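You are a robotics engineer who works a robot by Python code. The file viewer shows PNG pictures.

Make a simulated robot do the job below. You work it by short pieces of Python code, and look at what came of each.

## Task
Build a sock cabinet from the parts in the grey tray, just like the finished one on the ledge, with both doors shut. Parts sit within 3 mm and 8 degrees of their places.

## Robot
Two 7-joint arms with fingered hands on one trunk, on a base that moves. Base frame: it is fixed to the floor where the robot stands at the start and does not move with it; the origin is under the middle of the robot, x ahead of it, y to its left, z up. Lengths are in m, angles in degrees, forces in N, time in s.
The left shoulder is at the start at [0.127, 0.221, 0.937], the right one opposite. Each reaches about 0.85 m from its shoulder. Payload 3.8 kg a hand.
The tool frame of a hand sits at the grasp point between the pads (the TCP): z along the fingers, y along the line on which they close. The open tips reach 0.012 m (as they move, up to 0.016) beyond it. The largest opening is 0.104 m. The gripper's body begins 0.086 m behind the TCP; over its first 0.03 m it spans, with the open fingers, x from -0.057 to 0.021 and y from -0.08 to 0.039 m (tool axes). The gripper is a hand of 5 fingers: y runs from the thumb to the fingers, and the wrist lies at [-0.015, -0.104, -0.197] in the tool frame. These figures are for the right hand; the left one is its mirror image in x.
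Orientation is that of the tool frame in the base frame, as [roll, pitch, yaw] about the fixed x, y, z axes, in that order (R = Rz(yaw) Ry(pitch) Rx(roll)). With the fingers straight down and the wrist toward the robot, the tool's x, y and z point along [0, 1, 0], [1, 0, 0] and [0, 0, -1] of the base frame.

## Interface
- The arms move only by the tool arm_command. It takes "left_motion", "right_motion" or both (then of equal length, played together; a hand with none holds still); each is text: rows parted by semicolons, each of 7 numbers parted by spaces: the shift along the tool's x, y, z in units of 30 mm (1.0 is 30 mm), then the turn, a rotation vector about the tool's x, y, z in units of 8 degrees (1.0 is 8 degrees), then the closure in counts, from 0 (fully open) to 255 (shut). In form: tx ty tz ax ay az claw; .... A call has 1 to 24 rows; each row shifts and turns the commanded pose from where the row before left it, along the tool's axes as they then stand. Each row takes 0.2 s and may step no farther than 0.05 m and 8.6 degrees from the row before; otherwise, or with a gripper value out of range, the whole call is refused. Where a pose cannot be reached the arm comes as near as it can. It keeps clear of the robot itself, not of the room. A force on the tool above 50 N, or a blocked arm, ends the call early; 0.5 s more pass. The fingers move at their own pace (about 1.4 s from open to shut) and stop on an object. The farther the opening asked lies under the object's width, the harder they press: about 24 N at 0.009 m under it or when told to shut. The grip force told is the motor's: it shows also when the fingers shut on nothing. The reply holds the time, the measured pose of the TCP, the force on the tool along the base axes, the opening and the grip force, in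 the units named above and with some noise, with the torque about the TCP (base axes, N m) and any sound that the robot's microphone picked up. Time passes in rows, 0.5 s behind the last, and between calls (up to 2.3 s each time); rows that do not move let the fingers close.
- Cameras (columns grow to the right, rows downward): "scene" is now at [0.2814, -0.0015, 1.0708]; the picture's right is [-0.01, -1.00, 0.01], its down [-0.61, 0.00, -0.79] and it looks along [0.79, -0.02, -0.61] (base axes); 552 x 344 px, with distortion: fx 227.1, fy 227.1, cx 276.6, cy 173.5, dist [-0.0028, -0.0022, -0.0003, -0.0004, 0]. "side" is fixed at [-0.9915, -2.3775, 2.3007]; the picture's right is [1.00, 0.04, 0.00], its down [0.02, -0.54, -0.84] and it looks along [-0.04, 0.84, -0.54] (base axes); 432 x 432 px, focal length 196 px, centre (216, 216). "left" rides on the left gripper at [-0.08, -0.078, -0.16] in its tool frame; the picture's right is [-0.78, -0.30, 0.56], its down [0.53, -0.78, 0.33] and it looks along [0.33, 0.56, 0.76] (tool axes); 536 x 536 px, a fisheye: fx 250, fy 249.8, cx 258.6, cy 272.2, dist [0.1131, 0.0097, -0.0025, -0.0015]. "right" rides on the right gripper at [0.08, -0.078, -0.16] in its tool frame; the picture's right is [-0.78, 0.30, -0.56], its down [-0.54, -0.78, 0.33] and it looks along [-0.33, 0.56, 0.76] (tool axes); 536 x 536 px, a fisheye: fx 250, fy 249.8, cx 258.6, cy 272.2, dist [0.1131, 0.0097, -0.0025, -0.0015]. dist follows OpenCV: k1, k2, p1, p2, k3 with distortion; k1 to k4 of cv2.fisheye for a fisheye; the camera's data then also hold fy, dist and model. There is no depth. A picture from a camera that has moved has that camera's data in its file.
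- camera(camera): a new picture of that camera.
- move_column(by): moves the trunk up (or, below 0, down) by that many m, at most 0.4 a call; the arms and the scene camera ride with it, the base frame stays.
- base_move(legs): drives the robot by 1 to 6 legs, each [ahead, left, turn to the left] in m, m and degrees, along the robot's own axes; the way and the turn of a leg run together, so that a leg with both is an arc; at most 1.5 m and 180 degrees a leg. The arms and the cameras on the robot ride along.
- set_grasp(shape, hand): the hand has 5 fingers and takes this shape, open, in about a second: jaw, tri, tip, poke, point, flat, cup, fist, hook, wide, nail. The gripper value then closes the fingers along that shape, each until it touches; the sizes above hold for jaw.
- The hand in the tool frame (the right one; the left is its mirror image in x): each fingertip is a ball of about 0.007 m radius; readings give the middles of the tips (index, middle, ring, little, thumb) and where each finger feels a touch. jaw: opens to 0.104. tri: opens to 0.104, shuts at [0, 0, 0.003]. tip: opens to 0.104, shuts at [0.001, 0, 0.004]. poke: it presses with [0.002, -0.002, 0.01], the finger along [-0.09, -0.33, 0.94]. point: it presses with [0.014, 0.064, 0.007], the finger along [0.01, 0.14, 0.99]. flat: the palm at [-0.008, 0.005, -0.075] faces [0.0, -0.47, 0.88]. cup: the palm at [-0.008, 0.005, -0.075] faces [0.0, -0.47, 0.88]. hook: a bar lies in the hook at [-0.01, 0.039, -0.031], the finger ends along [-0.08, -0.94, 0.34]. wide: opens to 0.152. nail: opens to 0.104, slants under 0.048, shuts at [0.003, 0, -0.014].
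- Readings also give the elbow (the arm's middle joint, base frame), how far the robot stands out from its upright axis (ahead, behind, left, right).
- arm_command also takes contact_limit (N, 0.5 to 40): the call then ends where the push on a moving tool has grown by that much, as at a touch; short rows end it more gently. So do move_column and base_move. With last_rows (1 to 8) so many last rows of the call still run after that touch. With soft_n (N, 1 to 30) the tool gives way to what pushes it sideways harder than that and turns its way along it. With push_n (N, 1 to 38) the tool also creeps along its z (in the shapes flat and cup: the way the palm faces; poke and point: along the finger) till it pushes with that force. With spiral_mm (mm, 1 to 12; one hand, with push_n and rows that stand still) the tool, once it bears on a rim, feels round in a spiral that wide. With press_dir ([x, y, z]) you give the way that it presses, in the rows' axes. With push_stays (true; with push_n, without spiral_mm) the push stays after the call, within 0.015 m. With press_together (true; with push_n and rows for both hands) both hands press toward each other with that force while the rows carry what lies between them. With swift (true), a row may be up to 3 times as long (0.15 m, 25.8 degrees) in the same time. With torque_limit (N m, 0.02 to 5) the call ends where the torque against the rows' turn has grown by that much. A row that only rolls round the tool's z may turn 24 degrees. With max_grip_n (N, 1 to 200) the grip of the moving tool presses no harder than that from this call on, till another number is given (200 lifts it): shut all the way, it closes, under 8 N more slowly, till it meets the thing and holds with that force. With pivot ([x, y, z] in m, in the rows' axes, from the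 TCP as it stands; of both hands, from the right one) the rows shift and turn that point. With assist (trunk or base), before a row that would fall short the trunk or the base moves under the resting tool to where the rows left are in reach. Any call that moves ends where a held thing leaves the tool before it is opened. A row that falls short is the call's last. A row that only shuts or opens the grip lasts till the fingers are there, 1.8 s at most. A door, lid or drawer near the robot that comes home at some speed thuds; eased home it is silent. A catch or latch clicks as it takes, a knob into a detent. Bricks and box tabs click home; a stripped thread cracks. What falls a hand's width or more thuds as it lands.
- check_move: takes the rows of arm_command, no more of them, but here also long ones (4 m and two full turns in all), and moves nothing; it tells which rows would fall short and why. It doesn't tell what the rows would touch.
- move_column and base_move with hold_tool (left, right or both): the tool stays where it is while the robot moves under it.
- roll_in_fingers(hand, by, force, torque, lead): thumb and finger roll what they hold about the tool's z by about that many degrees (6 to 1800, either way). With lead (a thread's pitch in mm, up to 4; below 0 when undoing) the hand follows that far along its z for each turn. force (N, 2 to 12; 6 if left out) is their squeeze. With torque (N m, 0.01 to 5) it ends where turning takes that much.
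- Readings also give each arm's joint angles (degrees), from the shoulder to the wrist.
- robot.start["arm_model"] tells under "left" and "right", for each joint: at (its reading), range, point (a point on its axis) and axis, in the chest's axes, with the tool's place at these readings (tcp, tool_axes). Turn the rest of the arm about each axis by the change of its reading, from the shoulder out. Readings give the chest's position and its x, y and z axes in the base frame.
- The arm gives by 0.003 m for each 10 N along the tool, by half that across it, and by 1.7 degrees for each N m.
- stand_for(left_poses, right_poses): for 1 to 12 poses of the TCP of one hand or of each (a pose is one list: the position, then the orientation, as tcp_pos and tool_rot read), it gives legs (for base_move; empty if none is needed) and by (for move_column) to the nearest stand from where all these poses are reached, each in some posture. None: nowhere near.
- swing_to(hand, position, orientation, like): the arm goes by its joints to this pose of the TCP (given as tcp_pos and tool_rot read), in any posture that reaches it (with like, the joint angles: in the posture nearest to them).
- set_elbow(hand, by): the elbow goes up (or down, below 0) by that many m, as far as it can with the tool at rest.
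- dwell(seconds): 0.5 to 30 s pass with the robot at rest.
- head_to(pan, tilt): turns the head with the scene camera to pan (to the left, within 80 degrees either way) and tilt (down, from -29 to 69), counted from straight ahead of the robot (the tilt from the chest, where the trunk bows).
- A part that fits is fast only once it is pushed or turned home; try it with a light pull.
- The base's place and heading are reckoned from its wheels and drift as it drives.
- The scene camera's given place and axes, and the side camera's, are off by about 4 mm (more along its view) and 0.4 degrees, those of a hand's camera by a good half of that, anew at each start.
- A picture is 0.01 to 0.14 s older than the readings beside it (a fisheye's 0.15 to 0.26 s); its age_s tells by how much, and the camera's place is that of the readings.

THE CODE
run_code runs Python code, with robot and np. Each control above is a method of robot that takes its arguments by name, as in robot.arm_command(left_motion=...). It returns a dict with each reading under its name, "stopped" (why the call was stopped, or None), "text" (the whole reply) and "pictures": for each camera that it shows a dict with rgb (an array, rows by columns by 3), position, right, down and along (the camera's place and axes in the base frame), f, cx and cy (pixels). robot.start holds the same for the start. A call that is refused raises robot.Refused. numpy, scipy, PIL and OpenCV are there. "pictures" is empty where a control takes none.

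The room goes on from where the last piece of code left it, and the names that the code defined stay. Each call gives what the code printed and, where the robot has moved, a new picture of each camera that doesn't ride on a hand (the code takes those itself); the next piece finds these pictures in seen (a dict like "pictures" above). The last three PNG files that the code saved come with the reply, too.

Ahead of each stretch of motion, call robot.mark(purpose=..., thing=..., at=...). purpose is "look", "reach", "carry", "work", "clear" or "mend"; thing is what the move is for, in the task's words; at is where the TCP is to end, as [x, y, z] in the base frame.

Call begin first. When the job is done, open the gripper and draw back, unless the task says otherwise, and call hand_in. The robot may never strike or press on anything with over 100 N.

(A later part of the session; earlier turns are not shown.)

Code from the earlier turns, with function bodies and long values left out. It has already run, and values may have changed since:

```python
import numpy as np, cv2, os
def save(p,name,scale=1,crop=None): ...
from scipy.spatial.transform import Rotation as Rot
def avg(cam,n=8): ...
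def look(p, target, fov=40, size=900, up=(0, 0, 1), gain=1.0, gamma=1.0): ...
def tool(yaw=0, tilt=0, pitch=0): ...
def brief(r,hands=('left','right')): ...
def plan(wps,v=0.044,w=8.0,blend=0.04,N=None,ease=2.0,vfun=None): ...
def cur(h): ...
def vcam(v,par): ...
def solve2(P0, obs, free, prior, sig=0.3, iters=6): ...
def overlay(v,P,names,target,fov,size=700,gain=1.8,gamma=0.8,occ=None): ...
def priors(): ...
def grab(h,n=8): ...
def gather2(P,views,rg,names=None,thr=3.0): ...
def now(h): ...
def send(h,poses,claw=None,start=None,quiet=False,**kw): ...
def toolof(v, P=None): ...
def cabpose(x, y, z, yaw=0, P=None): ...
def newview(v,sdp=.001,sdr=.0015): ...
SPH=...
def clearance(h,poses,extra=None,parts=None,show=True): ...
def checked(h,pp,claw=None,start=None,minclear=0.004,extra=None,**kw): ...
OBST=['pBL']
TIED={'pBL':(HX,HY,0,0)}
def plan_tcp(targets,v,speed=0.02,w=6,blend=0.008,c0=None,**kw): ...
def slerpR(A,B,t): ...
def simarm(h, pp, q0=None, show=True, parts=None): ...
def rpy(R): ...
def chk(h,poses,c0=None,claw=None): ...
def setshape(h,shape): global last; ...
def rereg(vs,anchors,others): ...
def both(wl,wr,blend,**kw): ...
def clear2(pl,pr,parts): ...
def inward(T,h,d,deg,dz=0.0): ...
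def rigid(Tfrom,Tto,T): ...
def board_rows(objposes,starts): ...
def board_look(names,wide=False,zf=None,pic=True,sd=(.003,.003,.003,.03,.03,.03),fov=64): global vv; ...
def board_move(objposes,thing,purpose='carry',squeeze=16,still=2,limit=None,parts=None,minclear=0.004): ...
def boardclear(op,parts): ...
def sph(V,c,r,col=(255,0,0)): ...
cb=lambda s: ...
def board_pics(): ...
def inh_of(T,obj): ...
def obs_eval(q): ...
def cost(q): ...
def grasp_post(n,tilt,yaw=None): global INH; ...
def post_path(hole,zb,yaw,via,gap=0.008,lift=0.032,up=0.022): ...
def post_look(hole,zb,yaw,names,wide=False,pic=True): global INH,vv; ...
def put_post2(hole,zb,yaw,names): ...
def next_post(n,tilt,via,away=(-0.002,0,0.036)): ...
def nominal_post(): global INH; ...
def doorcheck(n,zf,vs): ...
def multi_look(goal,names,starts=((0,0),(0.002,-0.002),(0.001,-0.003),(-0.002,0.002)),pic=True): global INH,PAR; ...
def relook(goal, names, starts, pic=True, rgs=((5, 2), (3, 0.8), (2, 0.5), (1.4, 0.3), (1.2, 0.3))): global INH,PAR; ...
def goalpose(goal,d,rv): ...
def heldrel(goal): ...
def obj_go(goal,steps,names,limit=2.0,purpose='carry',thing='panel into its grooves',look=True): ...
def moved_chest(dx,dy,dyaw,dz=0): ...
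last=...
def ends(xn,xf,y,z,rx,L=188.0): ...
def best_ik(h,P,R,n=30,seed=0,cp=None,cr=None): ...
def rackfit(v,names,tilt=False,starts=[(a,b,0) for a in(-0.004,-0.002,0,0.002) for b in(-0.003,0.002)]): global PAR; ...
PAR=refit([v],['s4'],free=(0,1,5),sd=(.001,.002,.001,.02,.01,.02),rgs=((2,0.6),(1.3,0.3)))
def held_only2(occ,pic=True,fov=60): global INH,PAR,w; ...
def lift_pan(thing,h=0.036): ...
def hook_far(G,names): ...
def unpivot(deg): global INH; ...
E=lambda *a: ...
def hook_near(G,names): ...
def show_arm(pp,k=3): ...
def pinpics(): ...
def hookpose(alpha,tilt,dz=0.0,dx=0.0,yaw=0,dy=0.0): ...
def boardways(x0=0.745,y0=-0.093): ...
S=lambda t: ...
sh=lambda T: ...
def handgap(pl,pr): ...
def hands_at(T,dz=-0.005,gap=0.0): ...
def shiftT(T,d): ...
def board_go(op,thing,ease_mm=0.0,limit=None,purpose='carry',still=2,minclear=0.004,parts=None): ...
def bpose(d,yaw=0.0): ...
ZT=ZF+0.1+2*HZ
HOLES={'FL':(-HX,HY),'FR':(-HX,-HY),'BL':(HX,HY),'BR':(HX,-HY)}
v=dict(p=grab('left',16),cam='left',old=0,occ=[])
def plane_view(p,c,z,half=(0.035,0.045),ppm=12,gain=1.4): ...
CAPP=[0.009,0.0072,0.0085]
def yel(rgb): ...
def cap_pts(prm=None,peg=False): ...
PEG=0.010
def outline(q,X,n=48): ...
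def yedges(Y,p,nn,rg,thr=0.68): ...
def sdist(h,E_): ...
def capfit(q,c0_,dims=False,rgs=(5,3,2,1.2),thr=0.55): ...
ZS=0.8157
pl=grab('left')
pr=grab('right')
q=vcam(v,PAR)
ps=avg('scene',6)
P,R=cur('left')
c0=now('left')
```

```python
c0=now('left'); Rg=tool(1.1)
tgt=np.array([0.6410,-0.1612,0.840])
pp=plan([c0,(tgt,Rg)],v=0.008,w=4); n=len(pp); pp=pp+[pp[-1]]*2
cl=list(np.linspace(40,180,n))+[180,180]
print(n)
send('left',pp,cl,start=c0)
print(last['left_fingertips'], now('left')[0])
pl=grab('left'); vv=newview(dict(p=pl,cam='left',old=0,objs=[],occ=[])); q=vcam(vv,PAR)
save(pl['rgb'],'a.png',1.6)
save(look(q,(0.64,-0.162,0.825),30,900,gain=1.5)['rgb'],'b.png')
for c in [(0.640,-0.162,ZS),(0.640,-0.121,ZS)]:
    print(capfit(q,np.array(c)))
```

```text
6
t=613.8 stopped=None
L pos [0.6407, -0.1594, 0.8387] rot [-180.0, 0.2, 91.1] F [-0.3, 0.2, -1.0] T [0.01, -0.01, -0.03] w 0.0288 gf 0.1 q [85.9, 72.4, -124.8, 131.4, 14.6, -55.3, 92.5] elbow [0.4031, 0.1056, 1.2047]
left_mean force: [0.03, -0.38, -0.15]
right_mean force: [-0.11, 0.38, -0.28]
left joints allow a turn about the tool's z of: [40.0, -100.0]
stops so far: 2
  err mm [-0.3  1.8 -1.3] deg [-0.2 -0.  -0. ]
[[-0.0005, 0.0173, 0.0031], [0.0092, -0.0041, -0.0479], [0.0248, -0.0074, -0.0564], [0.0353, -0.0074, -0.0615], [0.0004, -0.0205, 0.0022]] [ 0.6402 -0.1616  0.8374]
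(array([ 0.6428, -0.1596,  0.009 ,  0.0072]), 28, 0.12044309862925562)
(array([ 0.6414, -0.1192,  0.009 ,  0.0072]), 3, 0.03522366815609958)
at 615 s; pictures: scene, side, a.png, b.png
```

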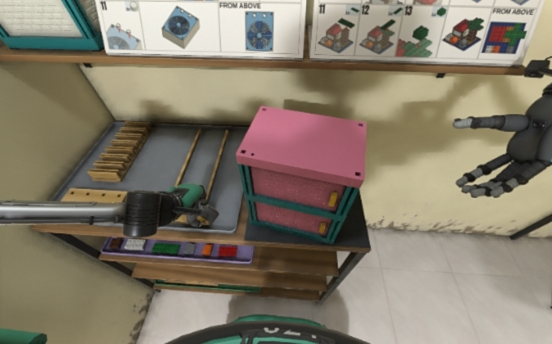

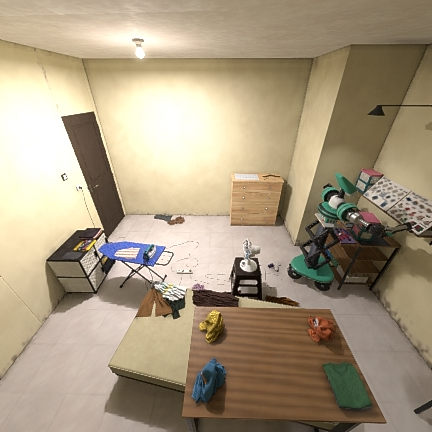

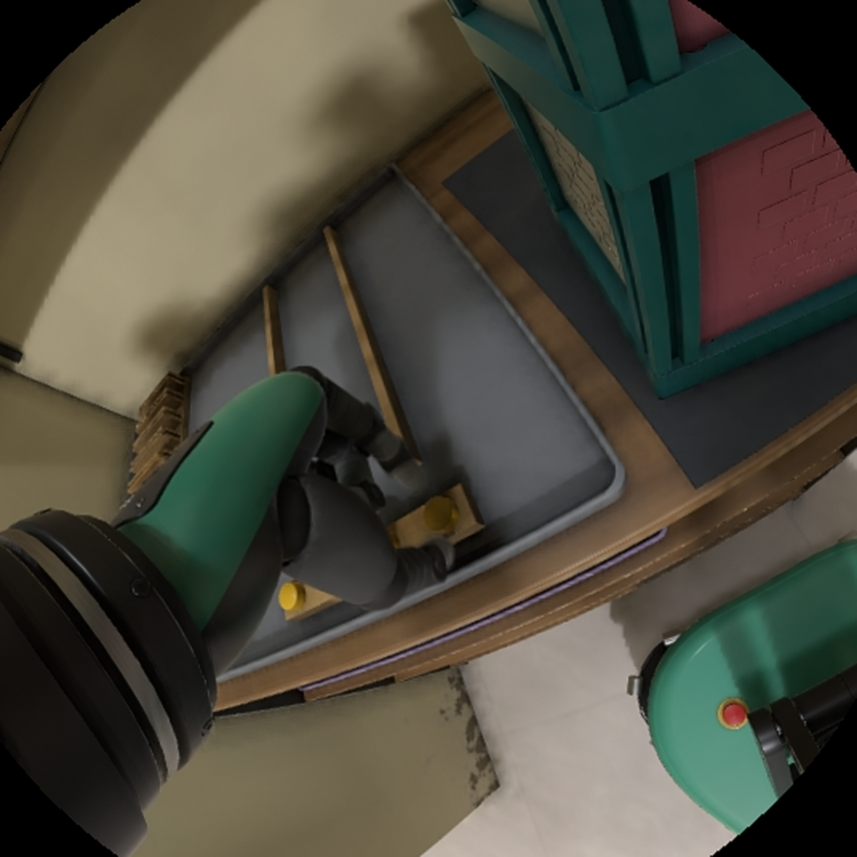

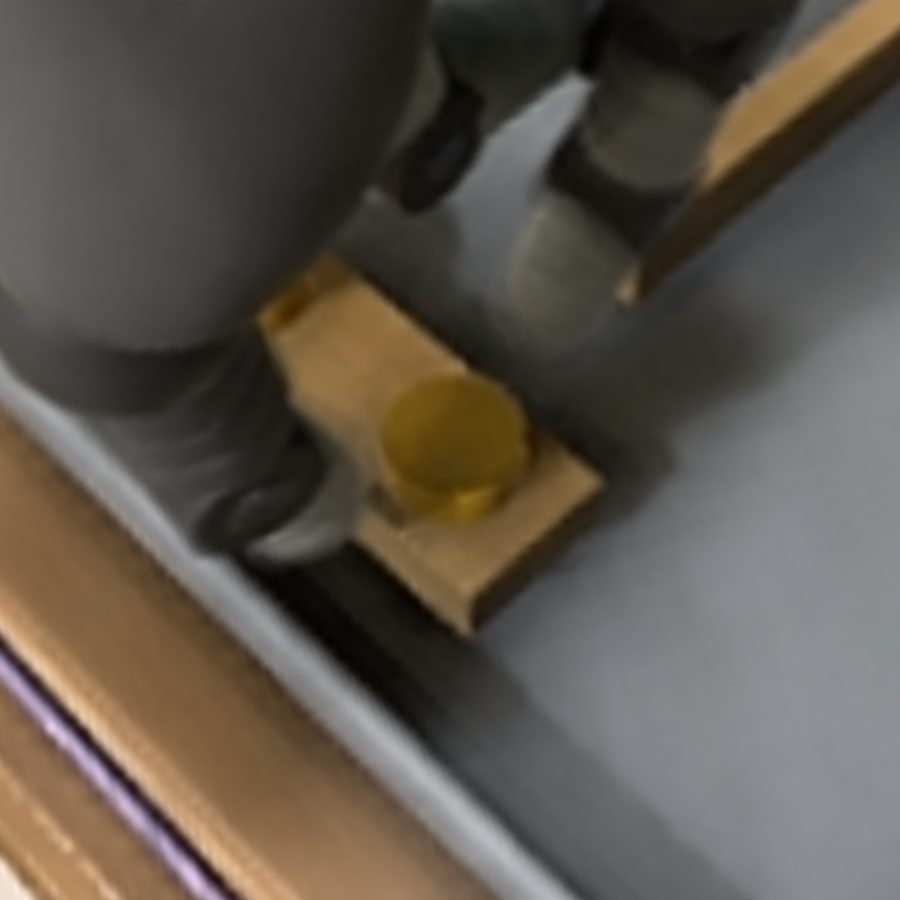

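```python
print(TIED, OBST)
def selfloc(w,objs=None,sdp=0.003,sdr=0.003,rgs=((5,1.5),(3,0.8),(2,0.5),(1.3,0.3))):
    global PAR
    newview(w,sdp,sdr); w['objs']=list(objs or TIED)+(['base'] if 'base' not in (objs or TIED) else []); w['occ']=list(w['objs']); pr=priors(); P=PAR
    for rg,sg in rgs:
        obs=gather2(P,[w],rg); P,SD,rs=solve2(P,obs,{'v%d'%w['id']:None},pr,sg,iters=4)
    PAR=P; Pm,Rm=toolof(w)
    print('hand really at',Pm,'off reading',((Pm-w['p']['tool'][0])*1000).round(1),'rot',np.degrees(Rot.from_matrix(Rm@w['p']['tool'][1].T).as_rotvec()).round(2),'sd',(SD['v%d'%w['id']]*1000).round(1),[(o[1],len(e),round(float(np.median(np.abs(e))),2)) for o,e in zip(obs,rs)])
v_=dict(v); selfloc(v_); 
for c in [(0.640,-0.162,ZS),(0.640,-0.121,ZS)]: print(capfit(vcam(v_,PAR),np.array(c)))
selfloc(vv); print(capfit(vcam(vv,PAR),np.array((0.641,-0.161,ZS))))
save(overlay(vv,PAR,vv['objs'],(0.66,-0.29,0.87),75,900),'a.png')
save(plane_view(vcam(vv,PAR),(0.64,-0.14),ZS),'b.png')
save(plane_view(vcam(v_,PAR),(0.64,-0.14),ZS),'c.png')
```

```text
{'pBL': (0.064, 0.099, 0, 0), 'pBR': (0.064, -0.099, 0, 0), 'pFR': (-0.064, -0.099, 0, 0), 'pFL': (-0.064, 0.099, 0, 0), 's1': (0, -0.099, 0.0005, -90), 's2': (0, 0.099, 0.0005, -90), 'b2': (0.064, 0, 0.0, 0), 'd2': (-0.066, 0, 0.0005, 0), 'mid': (0, 0, np.float64(0.11108156685021717), 0), 'uBL': (0.064, 0.099, 0.1218, 0), 'uBR': (0.064, -0.099, 0.1218, 0), 'uFR': (-0.064, -0.099, 0.1218, 0), 'uFL': (-0.064, 0.099, 0.1218, 0), 'b1': (0.064, 0, 0.1223, 0), 's4': (0, -0.099, 0.1223, -90), 's3': (0, 0.099, 0.1223, -90), 'd1': (-0.066, 0, 0.1223, 0), 'top': (0, 0, np.float64(0.23251843314978282), 0)} ['pBL', 'pBR', 'pFR', 'pFL', 's1', 's2', 'b2', 'd2', 'mid', 'uBL', 'uBR', 'uFR', 'uFL', 'b1', 's4', 's3', 'd1', 'top']
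hand really at [ 0.6407 -0.1591  0.8731] off reading [ 1.3  0.9 -0.3] rot [ 0.16 -0.01 -0.07] sd [0.1 0.2 0.2 0.9 0.4 0.7] [('pBL', 80, 0.36), ('pFL', 183, 0.13), ('s2', 39, 0.16), ('d2', 14, 0.29), ('mid', 54, 0.17), ('uBL', 37, 0.27), ('uFL', 115, 0.19), ('s3', 21, 0.71), ('d1', 5, 0.35), ('base', 62, 0.14)]
(array([ 0.641 , -0.161 ,  0.009 ,  0.0072]), 29, 0.20913039888598534)
(array([ 0.6407, -0.1208,  0.009 ,  0.0072]), 24, 0.18185655883946067)
hand really at [ 0.6401 -0.1605  0.8382] off reading [-0.6 -1.1 -0.5] rot [ 0.16 -0.03 -0.08] sd [0.1 0.2 0.1 0.9 0.4 0.7] [('pBL', 102, 0.3), ('pFL', 204, 0.13), ('s2', 40, 0.16), ('d2', 12, 0.35), ('mid', 39, 0.11), ('uBL', 9, 0.24), ('uFL', 54, 0.33), ('s3', 14, 0.83), ('base', 66, 0.19)]
(array([ 0.642 , -0.1609,  0.009 ,  0.0072]), 27, 0.10455074717024268)
at 615 s; pictures: a.png, b.png, c.png
```

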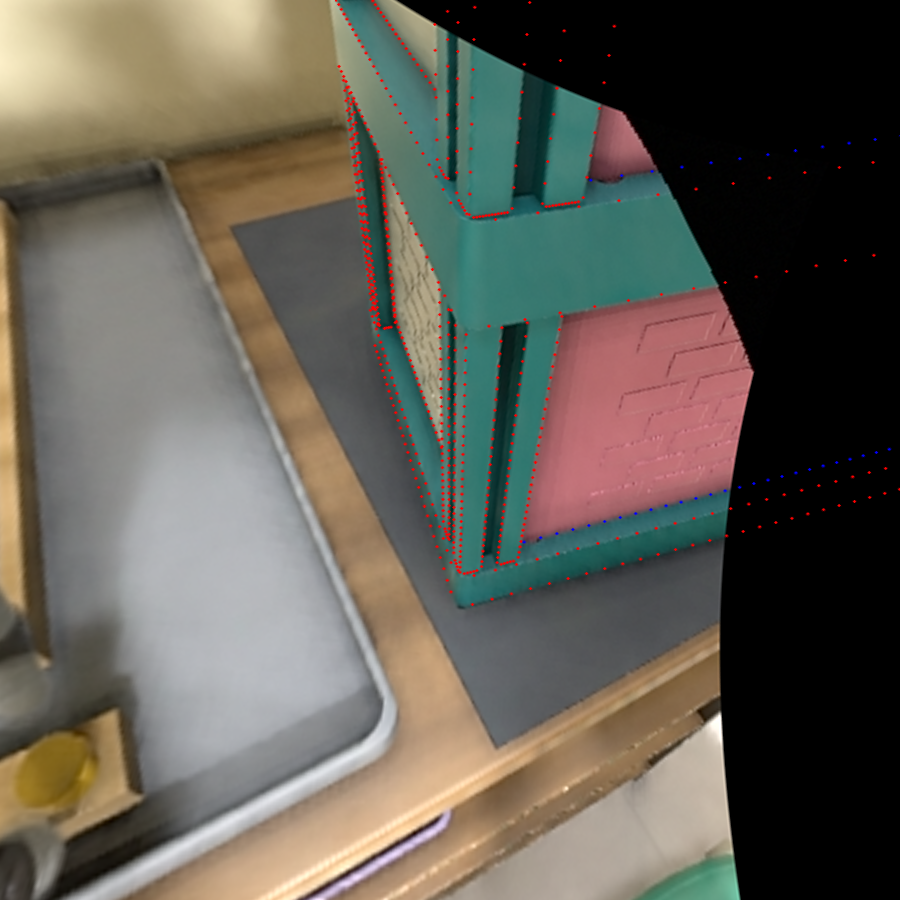

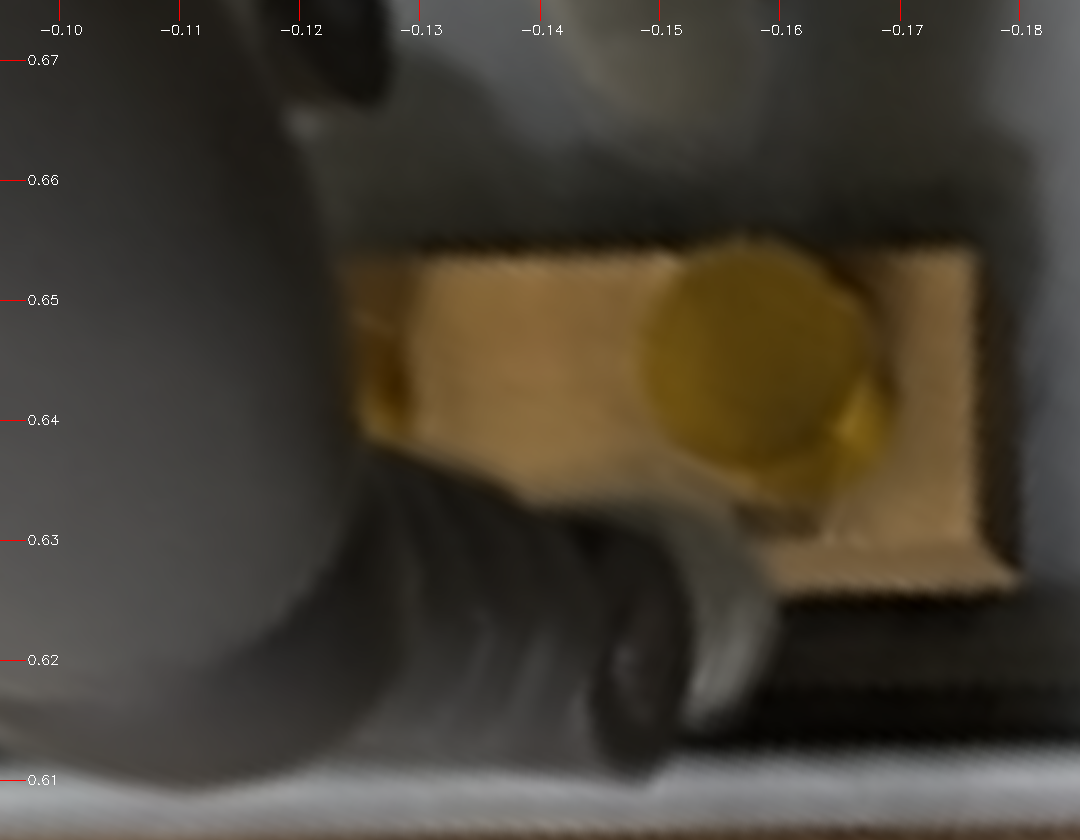

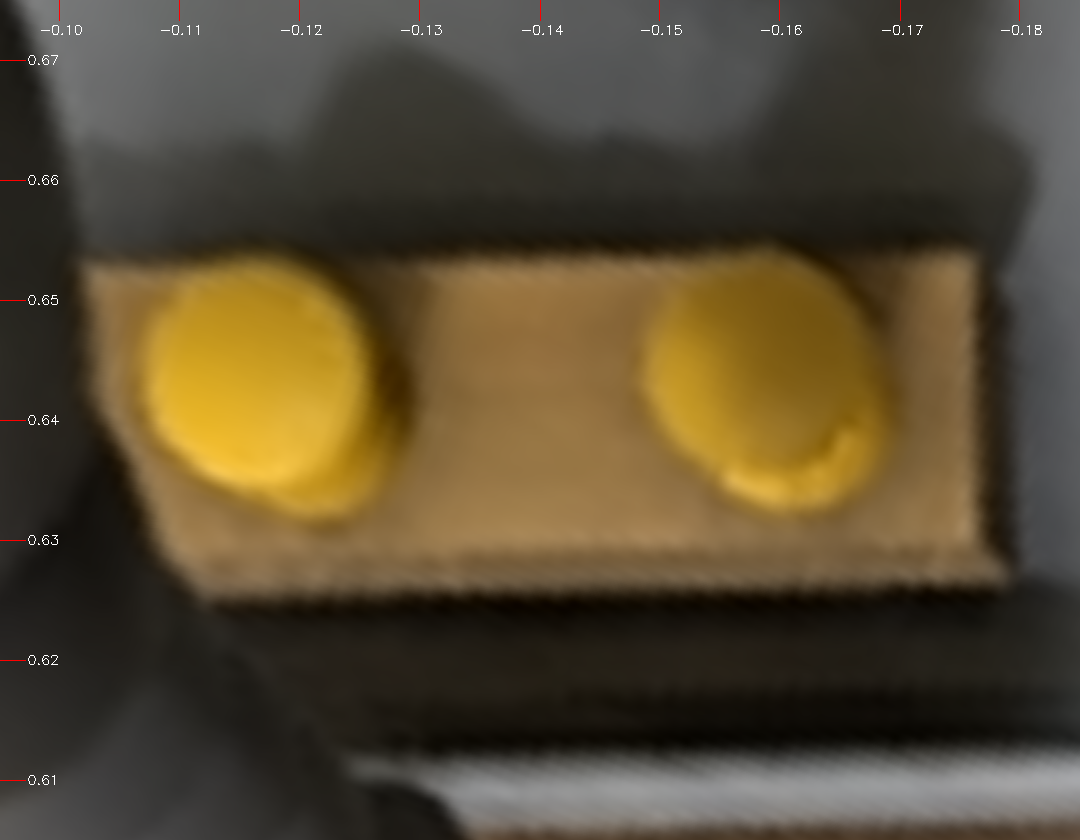

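```python
c0=now('left'); print(c0[0])
Pm,Rm=toolof(vv)
CAPS=[np.array([0.6420-0.0008*i,-0.161+0.04*i,ZS]) for i in range(4)]
tg=CAPS[0]+[0.0010,0,0.0062+0.003]
pp,c0=plan_tcp([(Pm*[0,0,1]+tg*[1,1,0]-[0,0,0.004],Rm),(tg,Rm)],vv,speed=0.005,blend=0.003); print(len(pp),pp[-1][0]); pp+= [pp[-1]]*2
send('left',pp,180,start=c0,contact_limit=3)
w=dict(p=grab('left'),cam='left',old=0); selfloc(w); q=vcam(w,PAR); print(last['left_fingertips'])
print(capfit(q,CAPS[0]))
save(look(q,(0.642,-0.161,0.822),22,900,gain=2,gamma=0.8)['rgb'],'b.png')
```

```text
[ 0.6404 -0.1616  0.8368]
5 [ 0.6433 -0.162   0.8235]
t=618.9 stopped=None
L pos [0.6419, -0.1619, 0.824] rot [-180.0, 0.2, 91.1] F [0.2, 0.0, 0.2] T [-0.01, -0.02, 0.0] w 0.0297 gf 0.2 q [83.9, 70.3, -124.6, 129.1, 12.9, -54.6, 94.5] elbow [0.4183, 0.0995, 1.1984]
left_mean force: [-0.48, -0.09, 0.11]
right_mean force: [-0.31, -0.21, -0.52]
left joints allow a turn about the tool's z of: [40.0, -110.0]
stops so far: 2
  err mm [-1.4  0.1  0.5] deg [-0.09 -0.08  0.02]
hand really at [ 0.643  -0.162   0.8242] off reading [ 1.1 -0.1  0.2] rot [ 0.1  -0.08 -0.03] sd [0.1 0.3 0.1 1.5 0.6 1. ] [('pBL', 110, 0.61), ('pFL', 200, 0.14), ('s2', 38, 0.19), ('d2', 11, 0.33), ('mid', 13, 0.68), ('uFL', 31, 0.34), ('base', 66, 0.21)]
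[[0.0002, 0.0225, 0.0036], [0.0085, -0.0041, -0.0467], [0.0245, -0.0069, -0.0556], [0.0353, -0.0074, -0.0615], [-0.0003, -0.0229, 0.0033]]
(array([ 0.6419, -0.1612,  0.009 ,  0.0072]), 10, 0.15289107783802325)
at 619 s; pictures: scene, side, b.png
```

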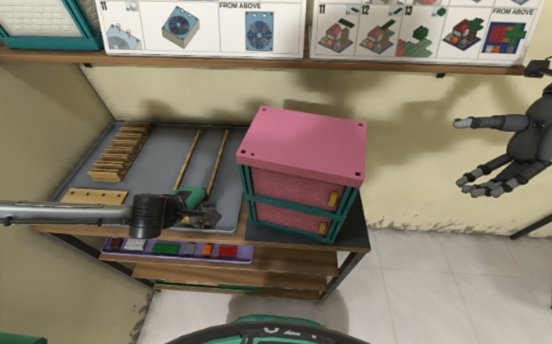

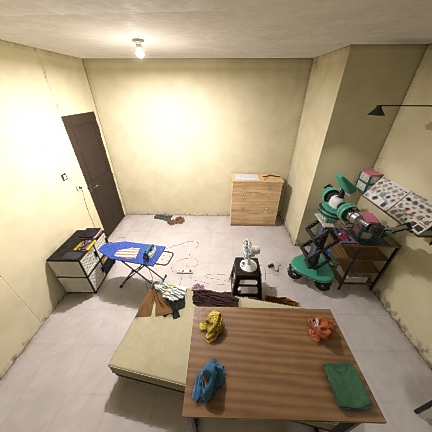

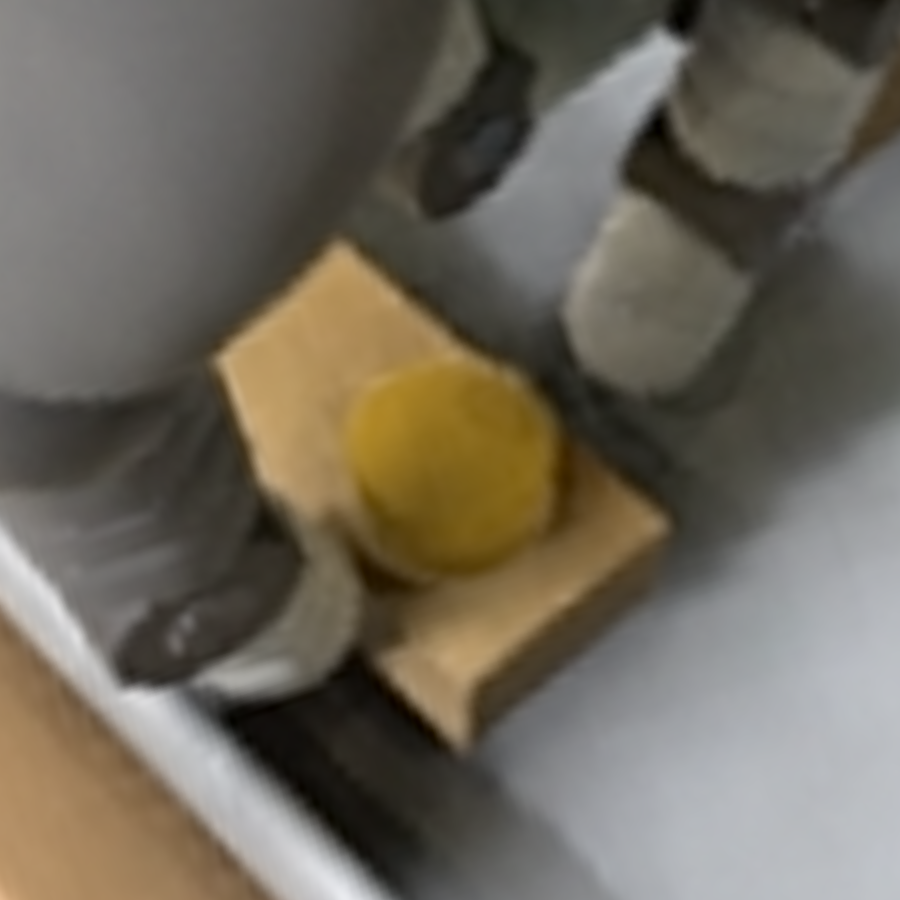

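```python
c0=now('left'); print(c0[0])
t=c0[0]+[-0.0008,0.0009,0.0007]
pp=[(t,c0[1])]*4
send('left',pp,[200,255,255,255],start=c0,max_grip_n=8)
print(last['text'])
w=dict(p=grab('left'),cam='left',old=0); selfloc(w); q=vcam(w,PAR)
save(look(q,(0.642,-0.161,0.822),22,900,gain=2,gamma=0.8)['rgb'],'b.png')
```

```text
[ 0.6427 -0.1619  0.824 ]
t=623.4 stopped=None
L pos [0.642, -0.1618, 0.8255] rot [-180.0, 0.2, 91.1] F [-0.7, 0.2, 0.9] T [0.0, 0.02, 0.01] w 0.013 gf 3.4 q [84.0, 70.7, -124.6, 129.4, 13.0, -54.6, 94.2] elbow [0.4159, 0.1015, 1.2024]
left_mean force: [-0.8, 0.03, 0.97]
left_touch: [[-0.0022, 0.0089, 0.0038], -, -, -, [-0.0004, -0.0102, 0.005]]
right_mean force: [-0.16, -0.34, 0.06]
left joints allow a turn about the tool's z of: [40.0, -110.0]
stops so far: 2
  err mm [ 0.1 -0.8  0.8] deg [-0.15 -0.05  0.07]
time_s: 623.4
left_tcp_pos: [0.642, -0.1618, 0.8255]
left_tool_rot: [-180.0, 0.2, 91.1]
left_ft_force: [-0.7, 0.2, 0.9]
left_mean force: [-0.8, 0.03, 0.97]
left_ft_torque: [0.0, 0.02, 0.01]
left_grip_width: 0.013
left_grip_force: 3.4
left_shape: tip
left_fingertips: [[-0.0009, 0.0143, 0.004], [0.0093, -0.0025, -0.0541], [0.0248, -0.0064, -0.0601], [0.0362, -0.0073, -0.0675], [-0.0008, -0.0149, 0.003]]
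left_touch: [[-0.0022, 0.0089, 0.0038], -, -, -, [-0.0004, -0.0102, 0.005]]
left_joint angles: [84.0, 70.7, -124.6, 129.4, 13.0, -54.6, 94.2]
left_elbow: [0.4159, 0.1015, 1.2024]
right_tcp_pos: [0.6669, -0.6743, 1.0753]
right_tool_rot: [-114.0, 28.0, -3.0]
right_ft_force: [-0.1, 0.5, 0.2]
right_mean force: [-0.16, -0.34, 0.06]
right_ft_torque: [0.0, 0.01, -0.03]
right_grip_width: 0.0975
right_grip_force: 0.0
right_shape: jaw
right_fingertips: [[0.0062, 0.0541, 0.0041], [-0.0108, 0.0599, 0.0035], [-0.0266, 0.0592, 0.0001], [-0.0424, 0.0566, -0.019], [0.0008, -0.0598, 0.0017]]
right_joint angles: [92.2, 74.3, -88.5, 90.9, -52.6, 103.3, -58.4]
right_elbow: [0.4064, -0.8787, 1.2372]
left joints allow a turn about the tool's z of: [40.0, -110.0]
trunk travel left (down, up): [-0.311, 0.145]
robot x, y, heading: [0.2726, -0.3848, 0.1]
stands out: [0.512, 0.379, 0.562, 0.553]
chest position: [0.2587, -0.3866, 1.239]
chest axes: [[0.9983, -0.0002, -0.0585], [0.0002, 1.0, 0.0], [0.0585, -0.0001, 0.9983]]
head pan, tilt: [4.9, 48.0]
stops so far: 2
hand really at [ 0.6423 -0.1613  0.8256] off reading [0.3 0.5 0.1] rot [ 0.14 -0.03 -0.11] sd [0.1 0.3 0.1 1.4 0.5 0.9] [('pBL', 100, 0.29), ('pFL', 202, 0.12), ('s2', 37, 0.19), ('d2', 11, 0.25), ('mid', 18, 0.43), ('uFL', 31, 0.51), ('base', 69, 0.17)]
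at 624 s; pictures: scene, side, b.png
```

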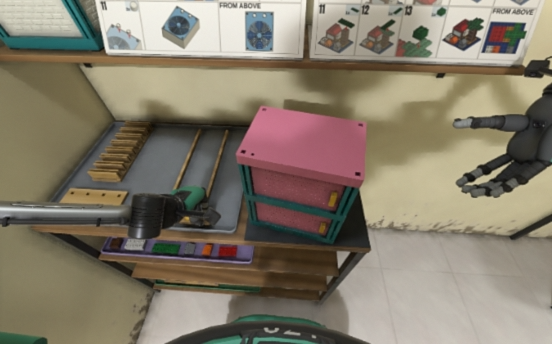

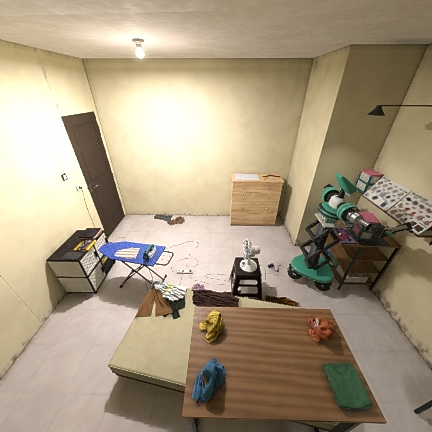

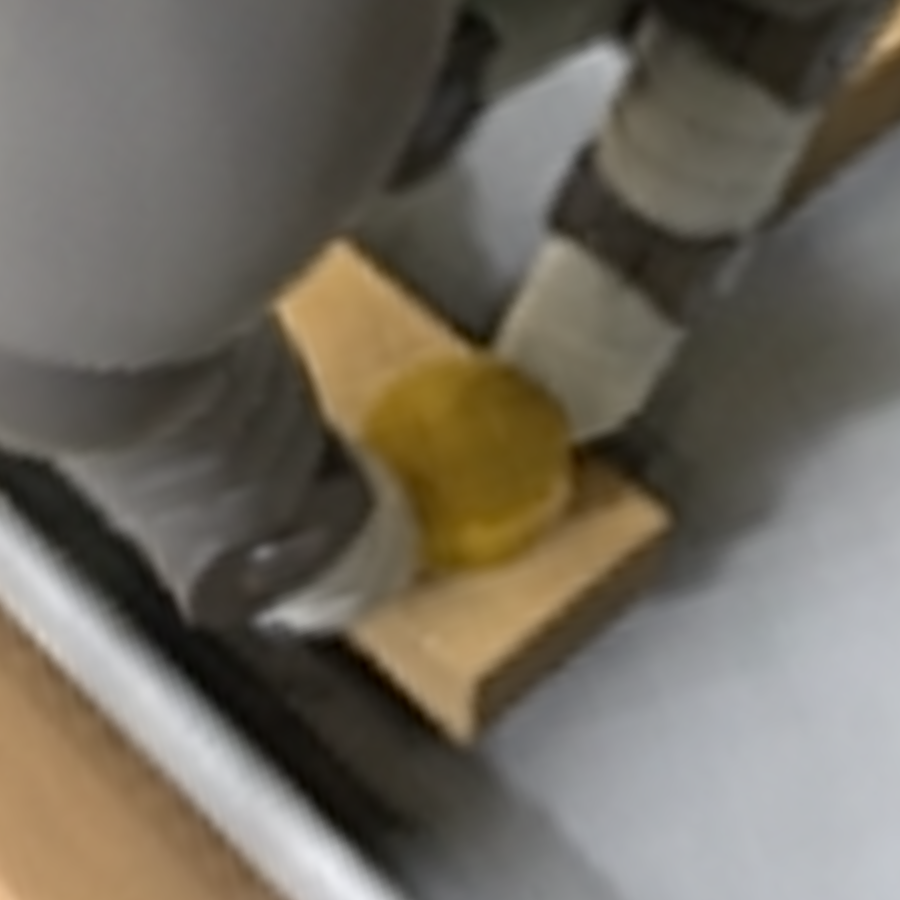

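```python
robot.mark(purpose='carry',thing='first cap',at=[0.741,-0.513,1.09])
c0=now('left'); print(c0[0])
pp=[(c0[0]+[0,0,z],c0[1]) for z in (0.002,0.006,0.012,0.020,0.030,0.040,0.045,0.045,0.045)]
send('left',pp,255,start=c0,max_grip_n=10)
print(last['left_fingertips'])
w=dict(p=grab('left'),cam='left',old=0); selfloc(w); q=vcam(w,PAR); Pm,Rm=toolof(w)
save(look(q,Pm+[0,0,-0.006],22,900,gain=2,gamma=0.8)['rgb'],'b.png')
ps=avg('scene',6); save(look(ps,Pm+[0,0,-0.006],12,700,gain=1.5)['rgb'],'c.png')
```

```text
[ 0.6421 -0.161   0.8257]
t=626.1 stopped=None
L pos [0.6433, -0.1626, 0.8695] rot [-180.0, 0.2, 91.1] F [-0.3, -0.3, 0.8] T [-0.02, -0.02, 0.01] w 0.0138 gf 4.7 q [88.5, 75.7, -121.7, 135.2, 20.5, -57.3, 87.2] elbow [0.3942, 0.1089, 1.21]
left_mean force: [0.19, -0.28, 0.04]
left_touch: [[-0.0006, 0.0094, 0.0039], -, -, -, [-0.0011, -0.0086, 0.003]]
right_mean force: [-0.19, 0.42, 0.15]
left joints allow a turn about the tool's z of: [40.0, -100.0]
stops so far: 2
  err mm [ 1.2 -1.6 -1.2] deg [-0.18 -0.07  0.07]
[[-0.0004, 0.0139, 0.0041], [0.0074, -0.0023, -0.0566], [0.0251, -0.006, -0.0638], [0.0364, -0.0058, -0.0694], [-0.0008, -0.0149, 0.0033]]
hand really at [ 0.6425 -0.1613  0.8696] off reading [-0.8  1.3  0.1] rot [ 0.16 -0.03 -0.03] sd [0.1 0.2 0.2 0.9 0.4 0.7] [('pBL', 81, 0.5), ('pFL', 184, 0.17), ('s2', 38, 0.18), ('d2', 14, 0.37), ('mid', 53, 0.17), ('uBL', 39, 0.3), ('uFL', 111, 0.22), ('s3', 21, 0.66), ('d1', 4, 0.26), ('base', 61, 0.22)]
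at 629 s; pictures: scene, side, b.png, c.png
```

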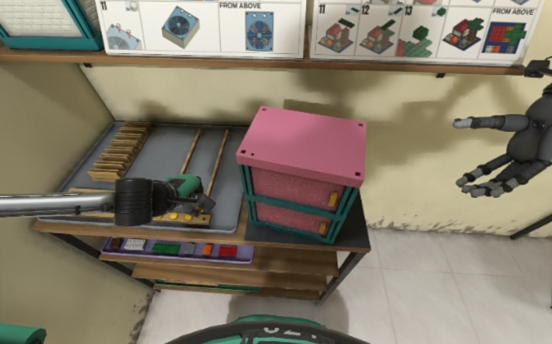

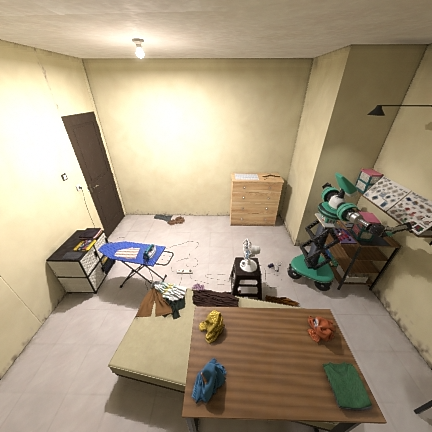

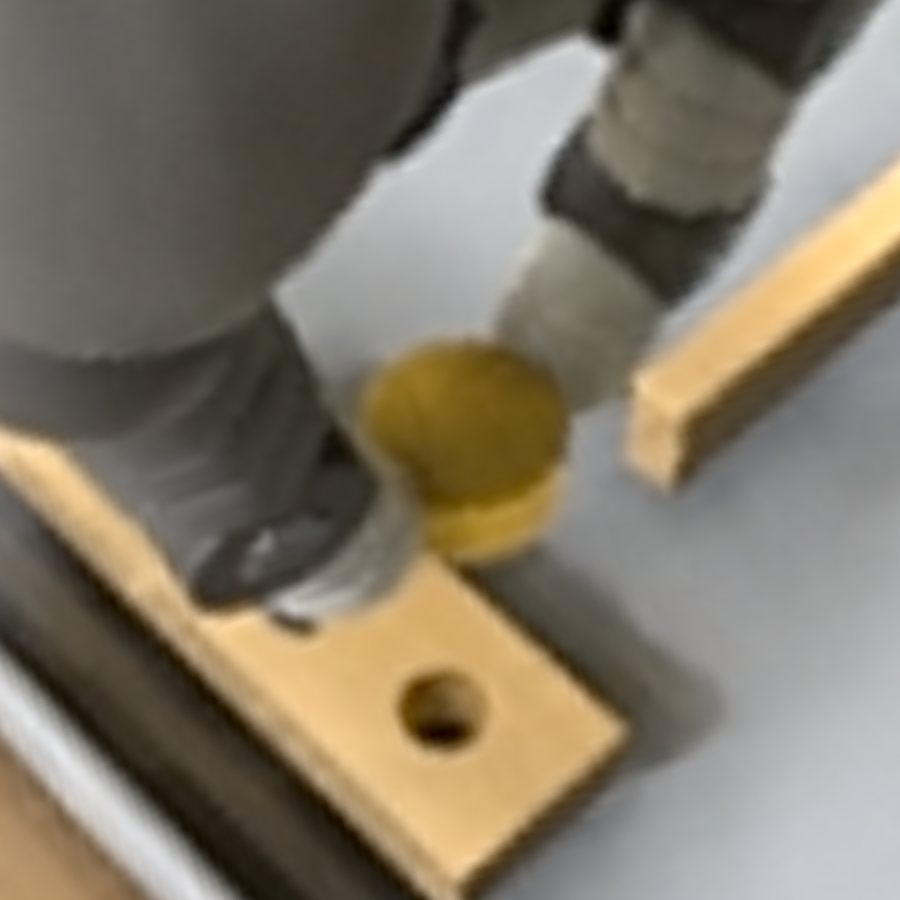

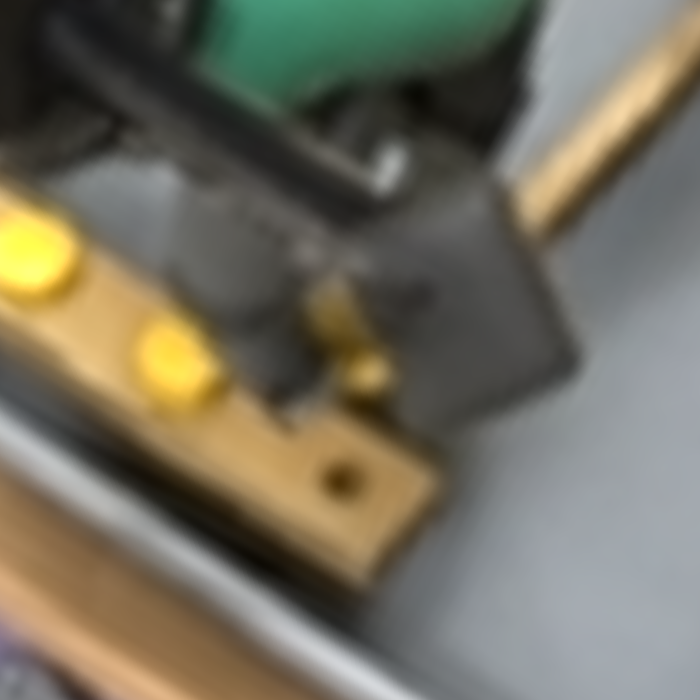

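```python
save(plane_view(q,(0.642,-0.15),ZS,half=(0.02,0.03),ppm=16),'a.png')
print(SPH.round(3))
HP={k:cabpose(*HOLES[k],ZT)[0] for k in HOLES}; print(HP)
c0=now('left')
def route(k,yaw,hz=0.030,c0=None):
    c0=c0 or now('left'); H=HP[k]; Rt=tool(yaw)
    wps=[c0,(np.array([0.675,-0.165,1.0]),slerpR(c0[1],Rt,0.2)),(np.array([0.715,-0.20,1.115]),slerpR(c0[1],Rt,0.45)),(np.array([max(H[0],0.69),min(-0.30,H[1]+0.08),1.125]),slerpR(c0[1],Rt,0.9)),(H+[0,0,hz],Rt)]
    return plan(wps,v=0.04,w=7,blend=0.05)
for k,yaw in (('BR',-10.2),('BR',-30),('FR',-10.2),('FR',-30),('BL',-10.2),('BL',-30)):
    pp=route(k,yaw); print(k,yaw,len(pp)); clearance('left',pp); simarm('left',pp); print(chk('left',pp[:24])[:200])
```

```text
[[ 0.015 -0.104 -0.197  0.052]
 [ 0.015 -0.071 -0.153  0.04 ]
 [ 0.015 -0.052 -0.128  0.039]
 [ 0.    -0.02  -0.102  0.026]
 [ 0.035 -0.02  -0.102  0.026]
 [-0.003  0.008 -0.082  0.021]
 [ 0.038  0.008 -0.082  0.021]
 [-0.008  0.036 -0.062  0.015]
 [ 0.015  0.038 -0.062  0.014]
 [ 0.044  0.03  -0.066  0.014]
 [-0.002 -0.03  -0.07   0.02 ]
 [-0.085 -0.086 -0.171  0.019]
 [-0.05  -0.083 -0.168  0.012]]
{'FL': array([ 0.6502, -0.2961,  1.0725]), 'FR': array([ 0.6153, -0.491 ,  1.0725]), 'BL': array([ 0.7762, -0.3188,  1.0725]), 'BR': array([ 0.7412, -0.5136,  1.0725])}
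BR -10.2 16
clear mm: ledge 58 (row 15, s8), top 63 (row 1, s11), poster 65 (row 15, s8)
arm: max err 0.0000, least margin 5, end q [111.   7. -97.  93.  71. -76.  80.] elbow [ 0.579 -0.158  1.323]
  links clear mm: wall 125 (row 2), top 128 (row 0), uFL 133 (row 0)
every row is in reach
BR -30 16
clear mm: ledge 51 (row 15, s9), poster 60 (row 15, s9), top 66 (row 1, s11)
arm: max err 0.0000, least margin 5, end q [111.  13. -97.  95.  75. -63.  60.] elbow [ 0.578 -0.13   1.32 ]
  links clear mm: wall 124 (row 2), top 129 (row 0), uFL 133 (row 0)
every row is in reach
FR -10.2 16
clear mm: top 63 (row 1, s11), uFL 71 (row 0, s11), ledge 79 (row 6, s8)
arm: max err 0.0000, least margin 5, end q [116.  11. -94. 118.  73. -85.  99.] elbow [ 0.569 -0.136  1.347]
  links clear mm: wall 125 (row 2), top 128 (row 0), uFL 133 (row 0)
every row is in reach
FR -30 16
clear mm: top 66 (row 1, s11), uFL 72 (row 0, s11), ledge 78 (row 6, s8)
arm: max err 0.0000, least margin 5, end q [116.  18. -95. 122.  72. -71.  80.] elbow [ 0.564 -0.101  1.343]
  links clear mm: wall 124 (row 2), top 129 (row 0), uFL 133 (row 0)
every row is in reach
BL -10.2 12
clear mm: ledge 18 (row 11, s8), poster 28 (row 11, s8), top 63 (row 1, s11)
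arm: max err 0.0000, least margin 5, end q [ 112.   42. -100.  111.   71.  -69.   65.] elbow [0.525 0.007 1.307]
  links clear mm: wall 125 (row 2), top 128 (row 1), uFL 133 (row 0)
every row is in reach
BL -30 12
clear mm: ledge 14 (row 11, s9), poster 23 (row 11, s9), top 66 (row 1, s11)
arm: max err 0.0000, least margin 5, end q [ 111.   46. -100.  109.   80.  -58.   39.] elbow [0.514 0.023 1.3  ]
  links clear mm: wall 124 (row 3), top 129 (row 0), uFL 133 (row 0)
every row is in reach
at 637 s; pictures: scene, side, a.png
```

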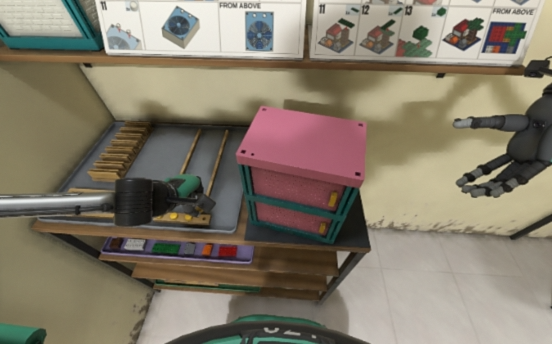

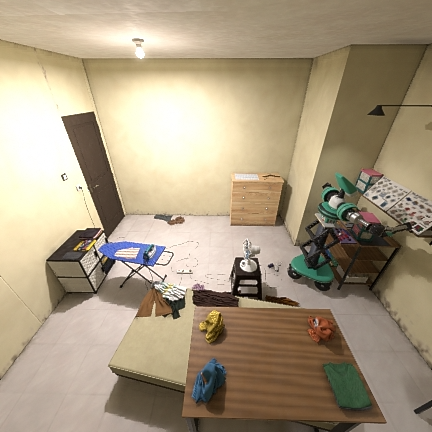

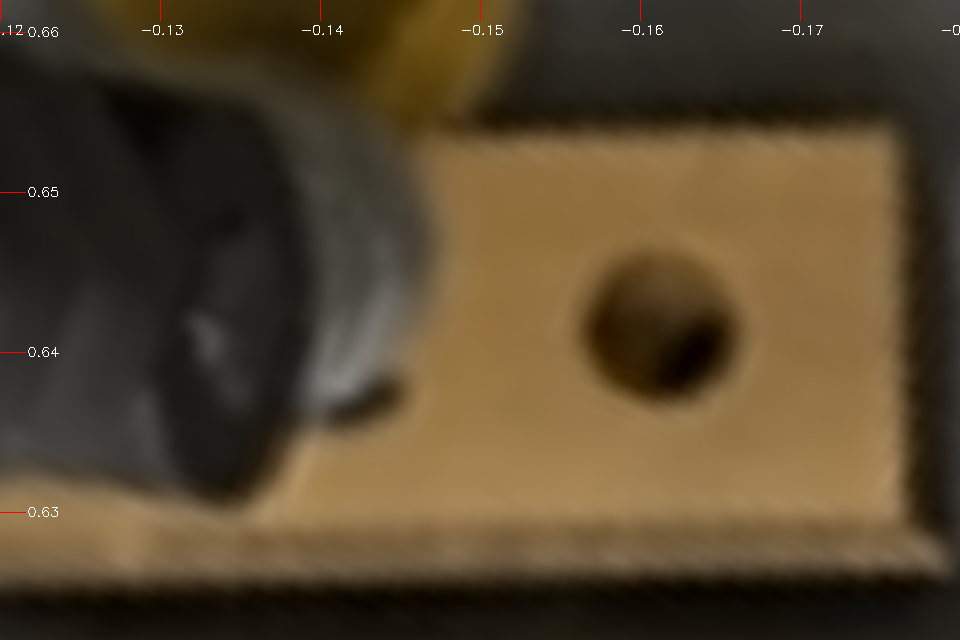

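```python
pp=route('BR',-10.2); o=simarm('left',pp); 
for a in o[::2]: print(a[0].round(0),round(a[2]))
pp+=[pp[-1]]*2
r=checked('left',pp,255,minclear=0.02)
print(last['left_fingertips'])
wl=dict(p=grab('left'),cam='left',old=0); wr=dict(p=grab('right'),cam='right',old=0)
selfloc(wl); selfloc(wr); Pm,Rm=toolof(wl)
save(look(vcam(wl,PAR),Pm+[0,0,-0.015],26,800,gain=1.5,gamma=0.8)['rgb'],'a.png')
save(look(vcam(wr,PAR),Pm+[0,0,-0.015],16,800,gain=1.5,gamma=0.8)['rgb'],'b.png')
```

```text
arm: max err 0.0000, least margin 5, end q [111.   7. -97.  93.  71. -76.  80.] elbow [ 0.579 -0.158  1.323]
  links clear mm: wall 125 (row 2), top 128 (row 0), uFL 133 (row 0)
[  90.   76. -121.  136.   24.  -58.   85.] 8
[ 100.   79. -115.  139.   40.  -62.   74.] 5
[ 108.   77. -108.  137.   57.  -68.   66.] 7
[ 115.   68. -101.  131.   69.  -73.   63.] 13
[116.  53. -99. 125.  72. -75.  69.] 19
[115.  38. -98. 117.  72. -76.  75.] 27
[114.  23. -97. 106.  72. -77.  78.] 38
[112.  10. -97.  96.  71. -76.  80.] 33
clear mm: ledge 58 (row 15, s8), top 63 (row 1, s11), poster 65 (row 15, s8)
t=643.5 stopped=None
L pos [0.7414, -0.5141, 1.103] rot [-179.9, 0.3, 79.8] F [0.2, 0.1, -0.2] T [0.0, 0.0, -0.02] w 0.0133 gf 4.7 q [110.9, 7.5, -97.4, 93.6, 70.8, -75.4, 80.7] elbow [0.5774, -0.1564, 1.3243]
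left_mean force: [-0.31, -0.37, 0.12]
left_touch: [[-0.0006, 0.0091, 0.0044], -, -, -, [-0.0009, -0.009, 0.0032]]
right_mean force: [0.19, 0.15, -0.1]
left joints allow a turn about the tool's z of: [130.0, -80.0]
stops so far: 2
  err mm [ 0.2 -0.5  0.5] deg [-0.28  0.15 -0.  ]
[[-0.0016, 0.0139, 0.0047], [0.0078, -0.0028, -0.0569], [0.0256, -0.0048, -0.0642], [0.0364, -0.0058, -0.0694], [-0.0005, -0.0143, 0.0037]]
hand really at [ 0.7402 -0.5146  1.1032] off reading [-1.2 -0.5  0.2] rot [ 0.08 -0.1   0.11] sd [0.3 0.4 0.3 1.6 1.  0.9] [('pBR', 8, 0.12), ('pFR', 4, 0.36), ('s1', 21, 0.15), ('uFR', 12, 0.48), ('s4', 28, 0.56), ('top', 164, 0.12)]
hand really at [ 0.6671 -0.6747  1.0752] off reading [ 0.1 -0.3 -0. ] rot [ 0.05 -0.02 -0.03] sd [0.3 0.3 0.2 0.9 0.9 0.7] [('pBR', 86, 0.17), ('pFR', 35, 0.11), ('s1', 15, 0.08), ('b2', 19, 0.05), ('mid', 55, 0.27), ('uBR', 111, 0.17), ('uFR', 55, 0.14), ('b1', 18, 0.1), ('s4', 10, 0.26), ('top', 182, 0.16), ('base', 42, 0.11)]
at 645 s; pictures: scene, side, a.png, b.png
```

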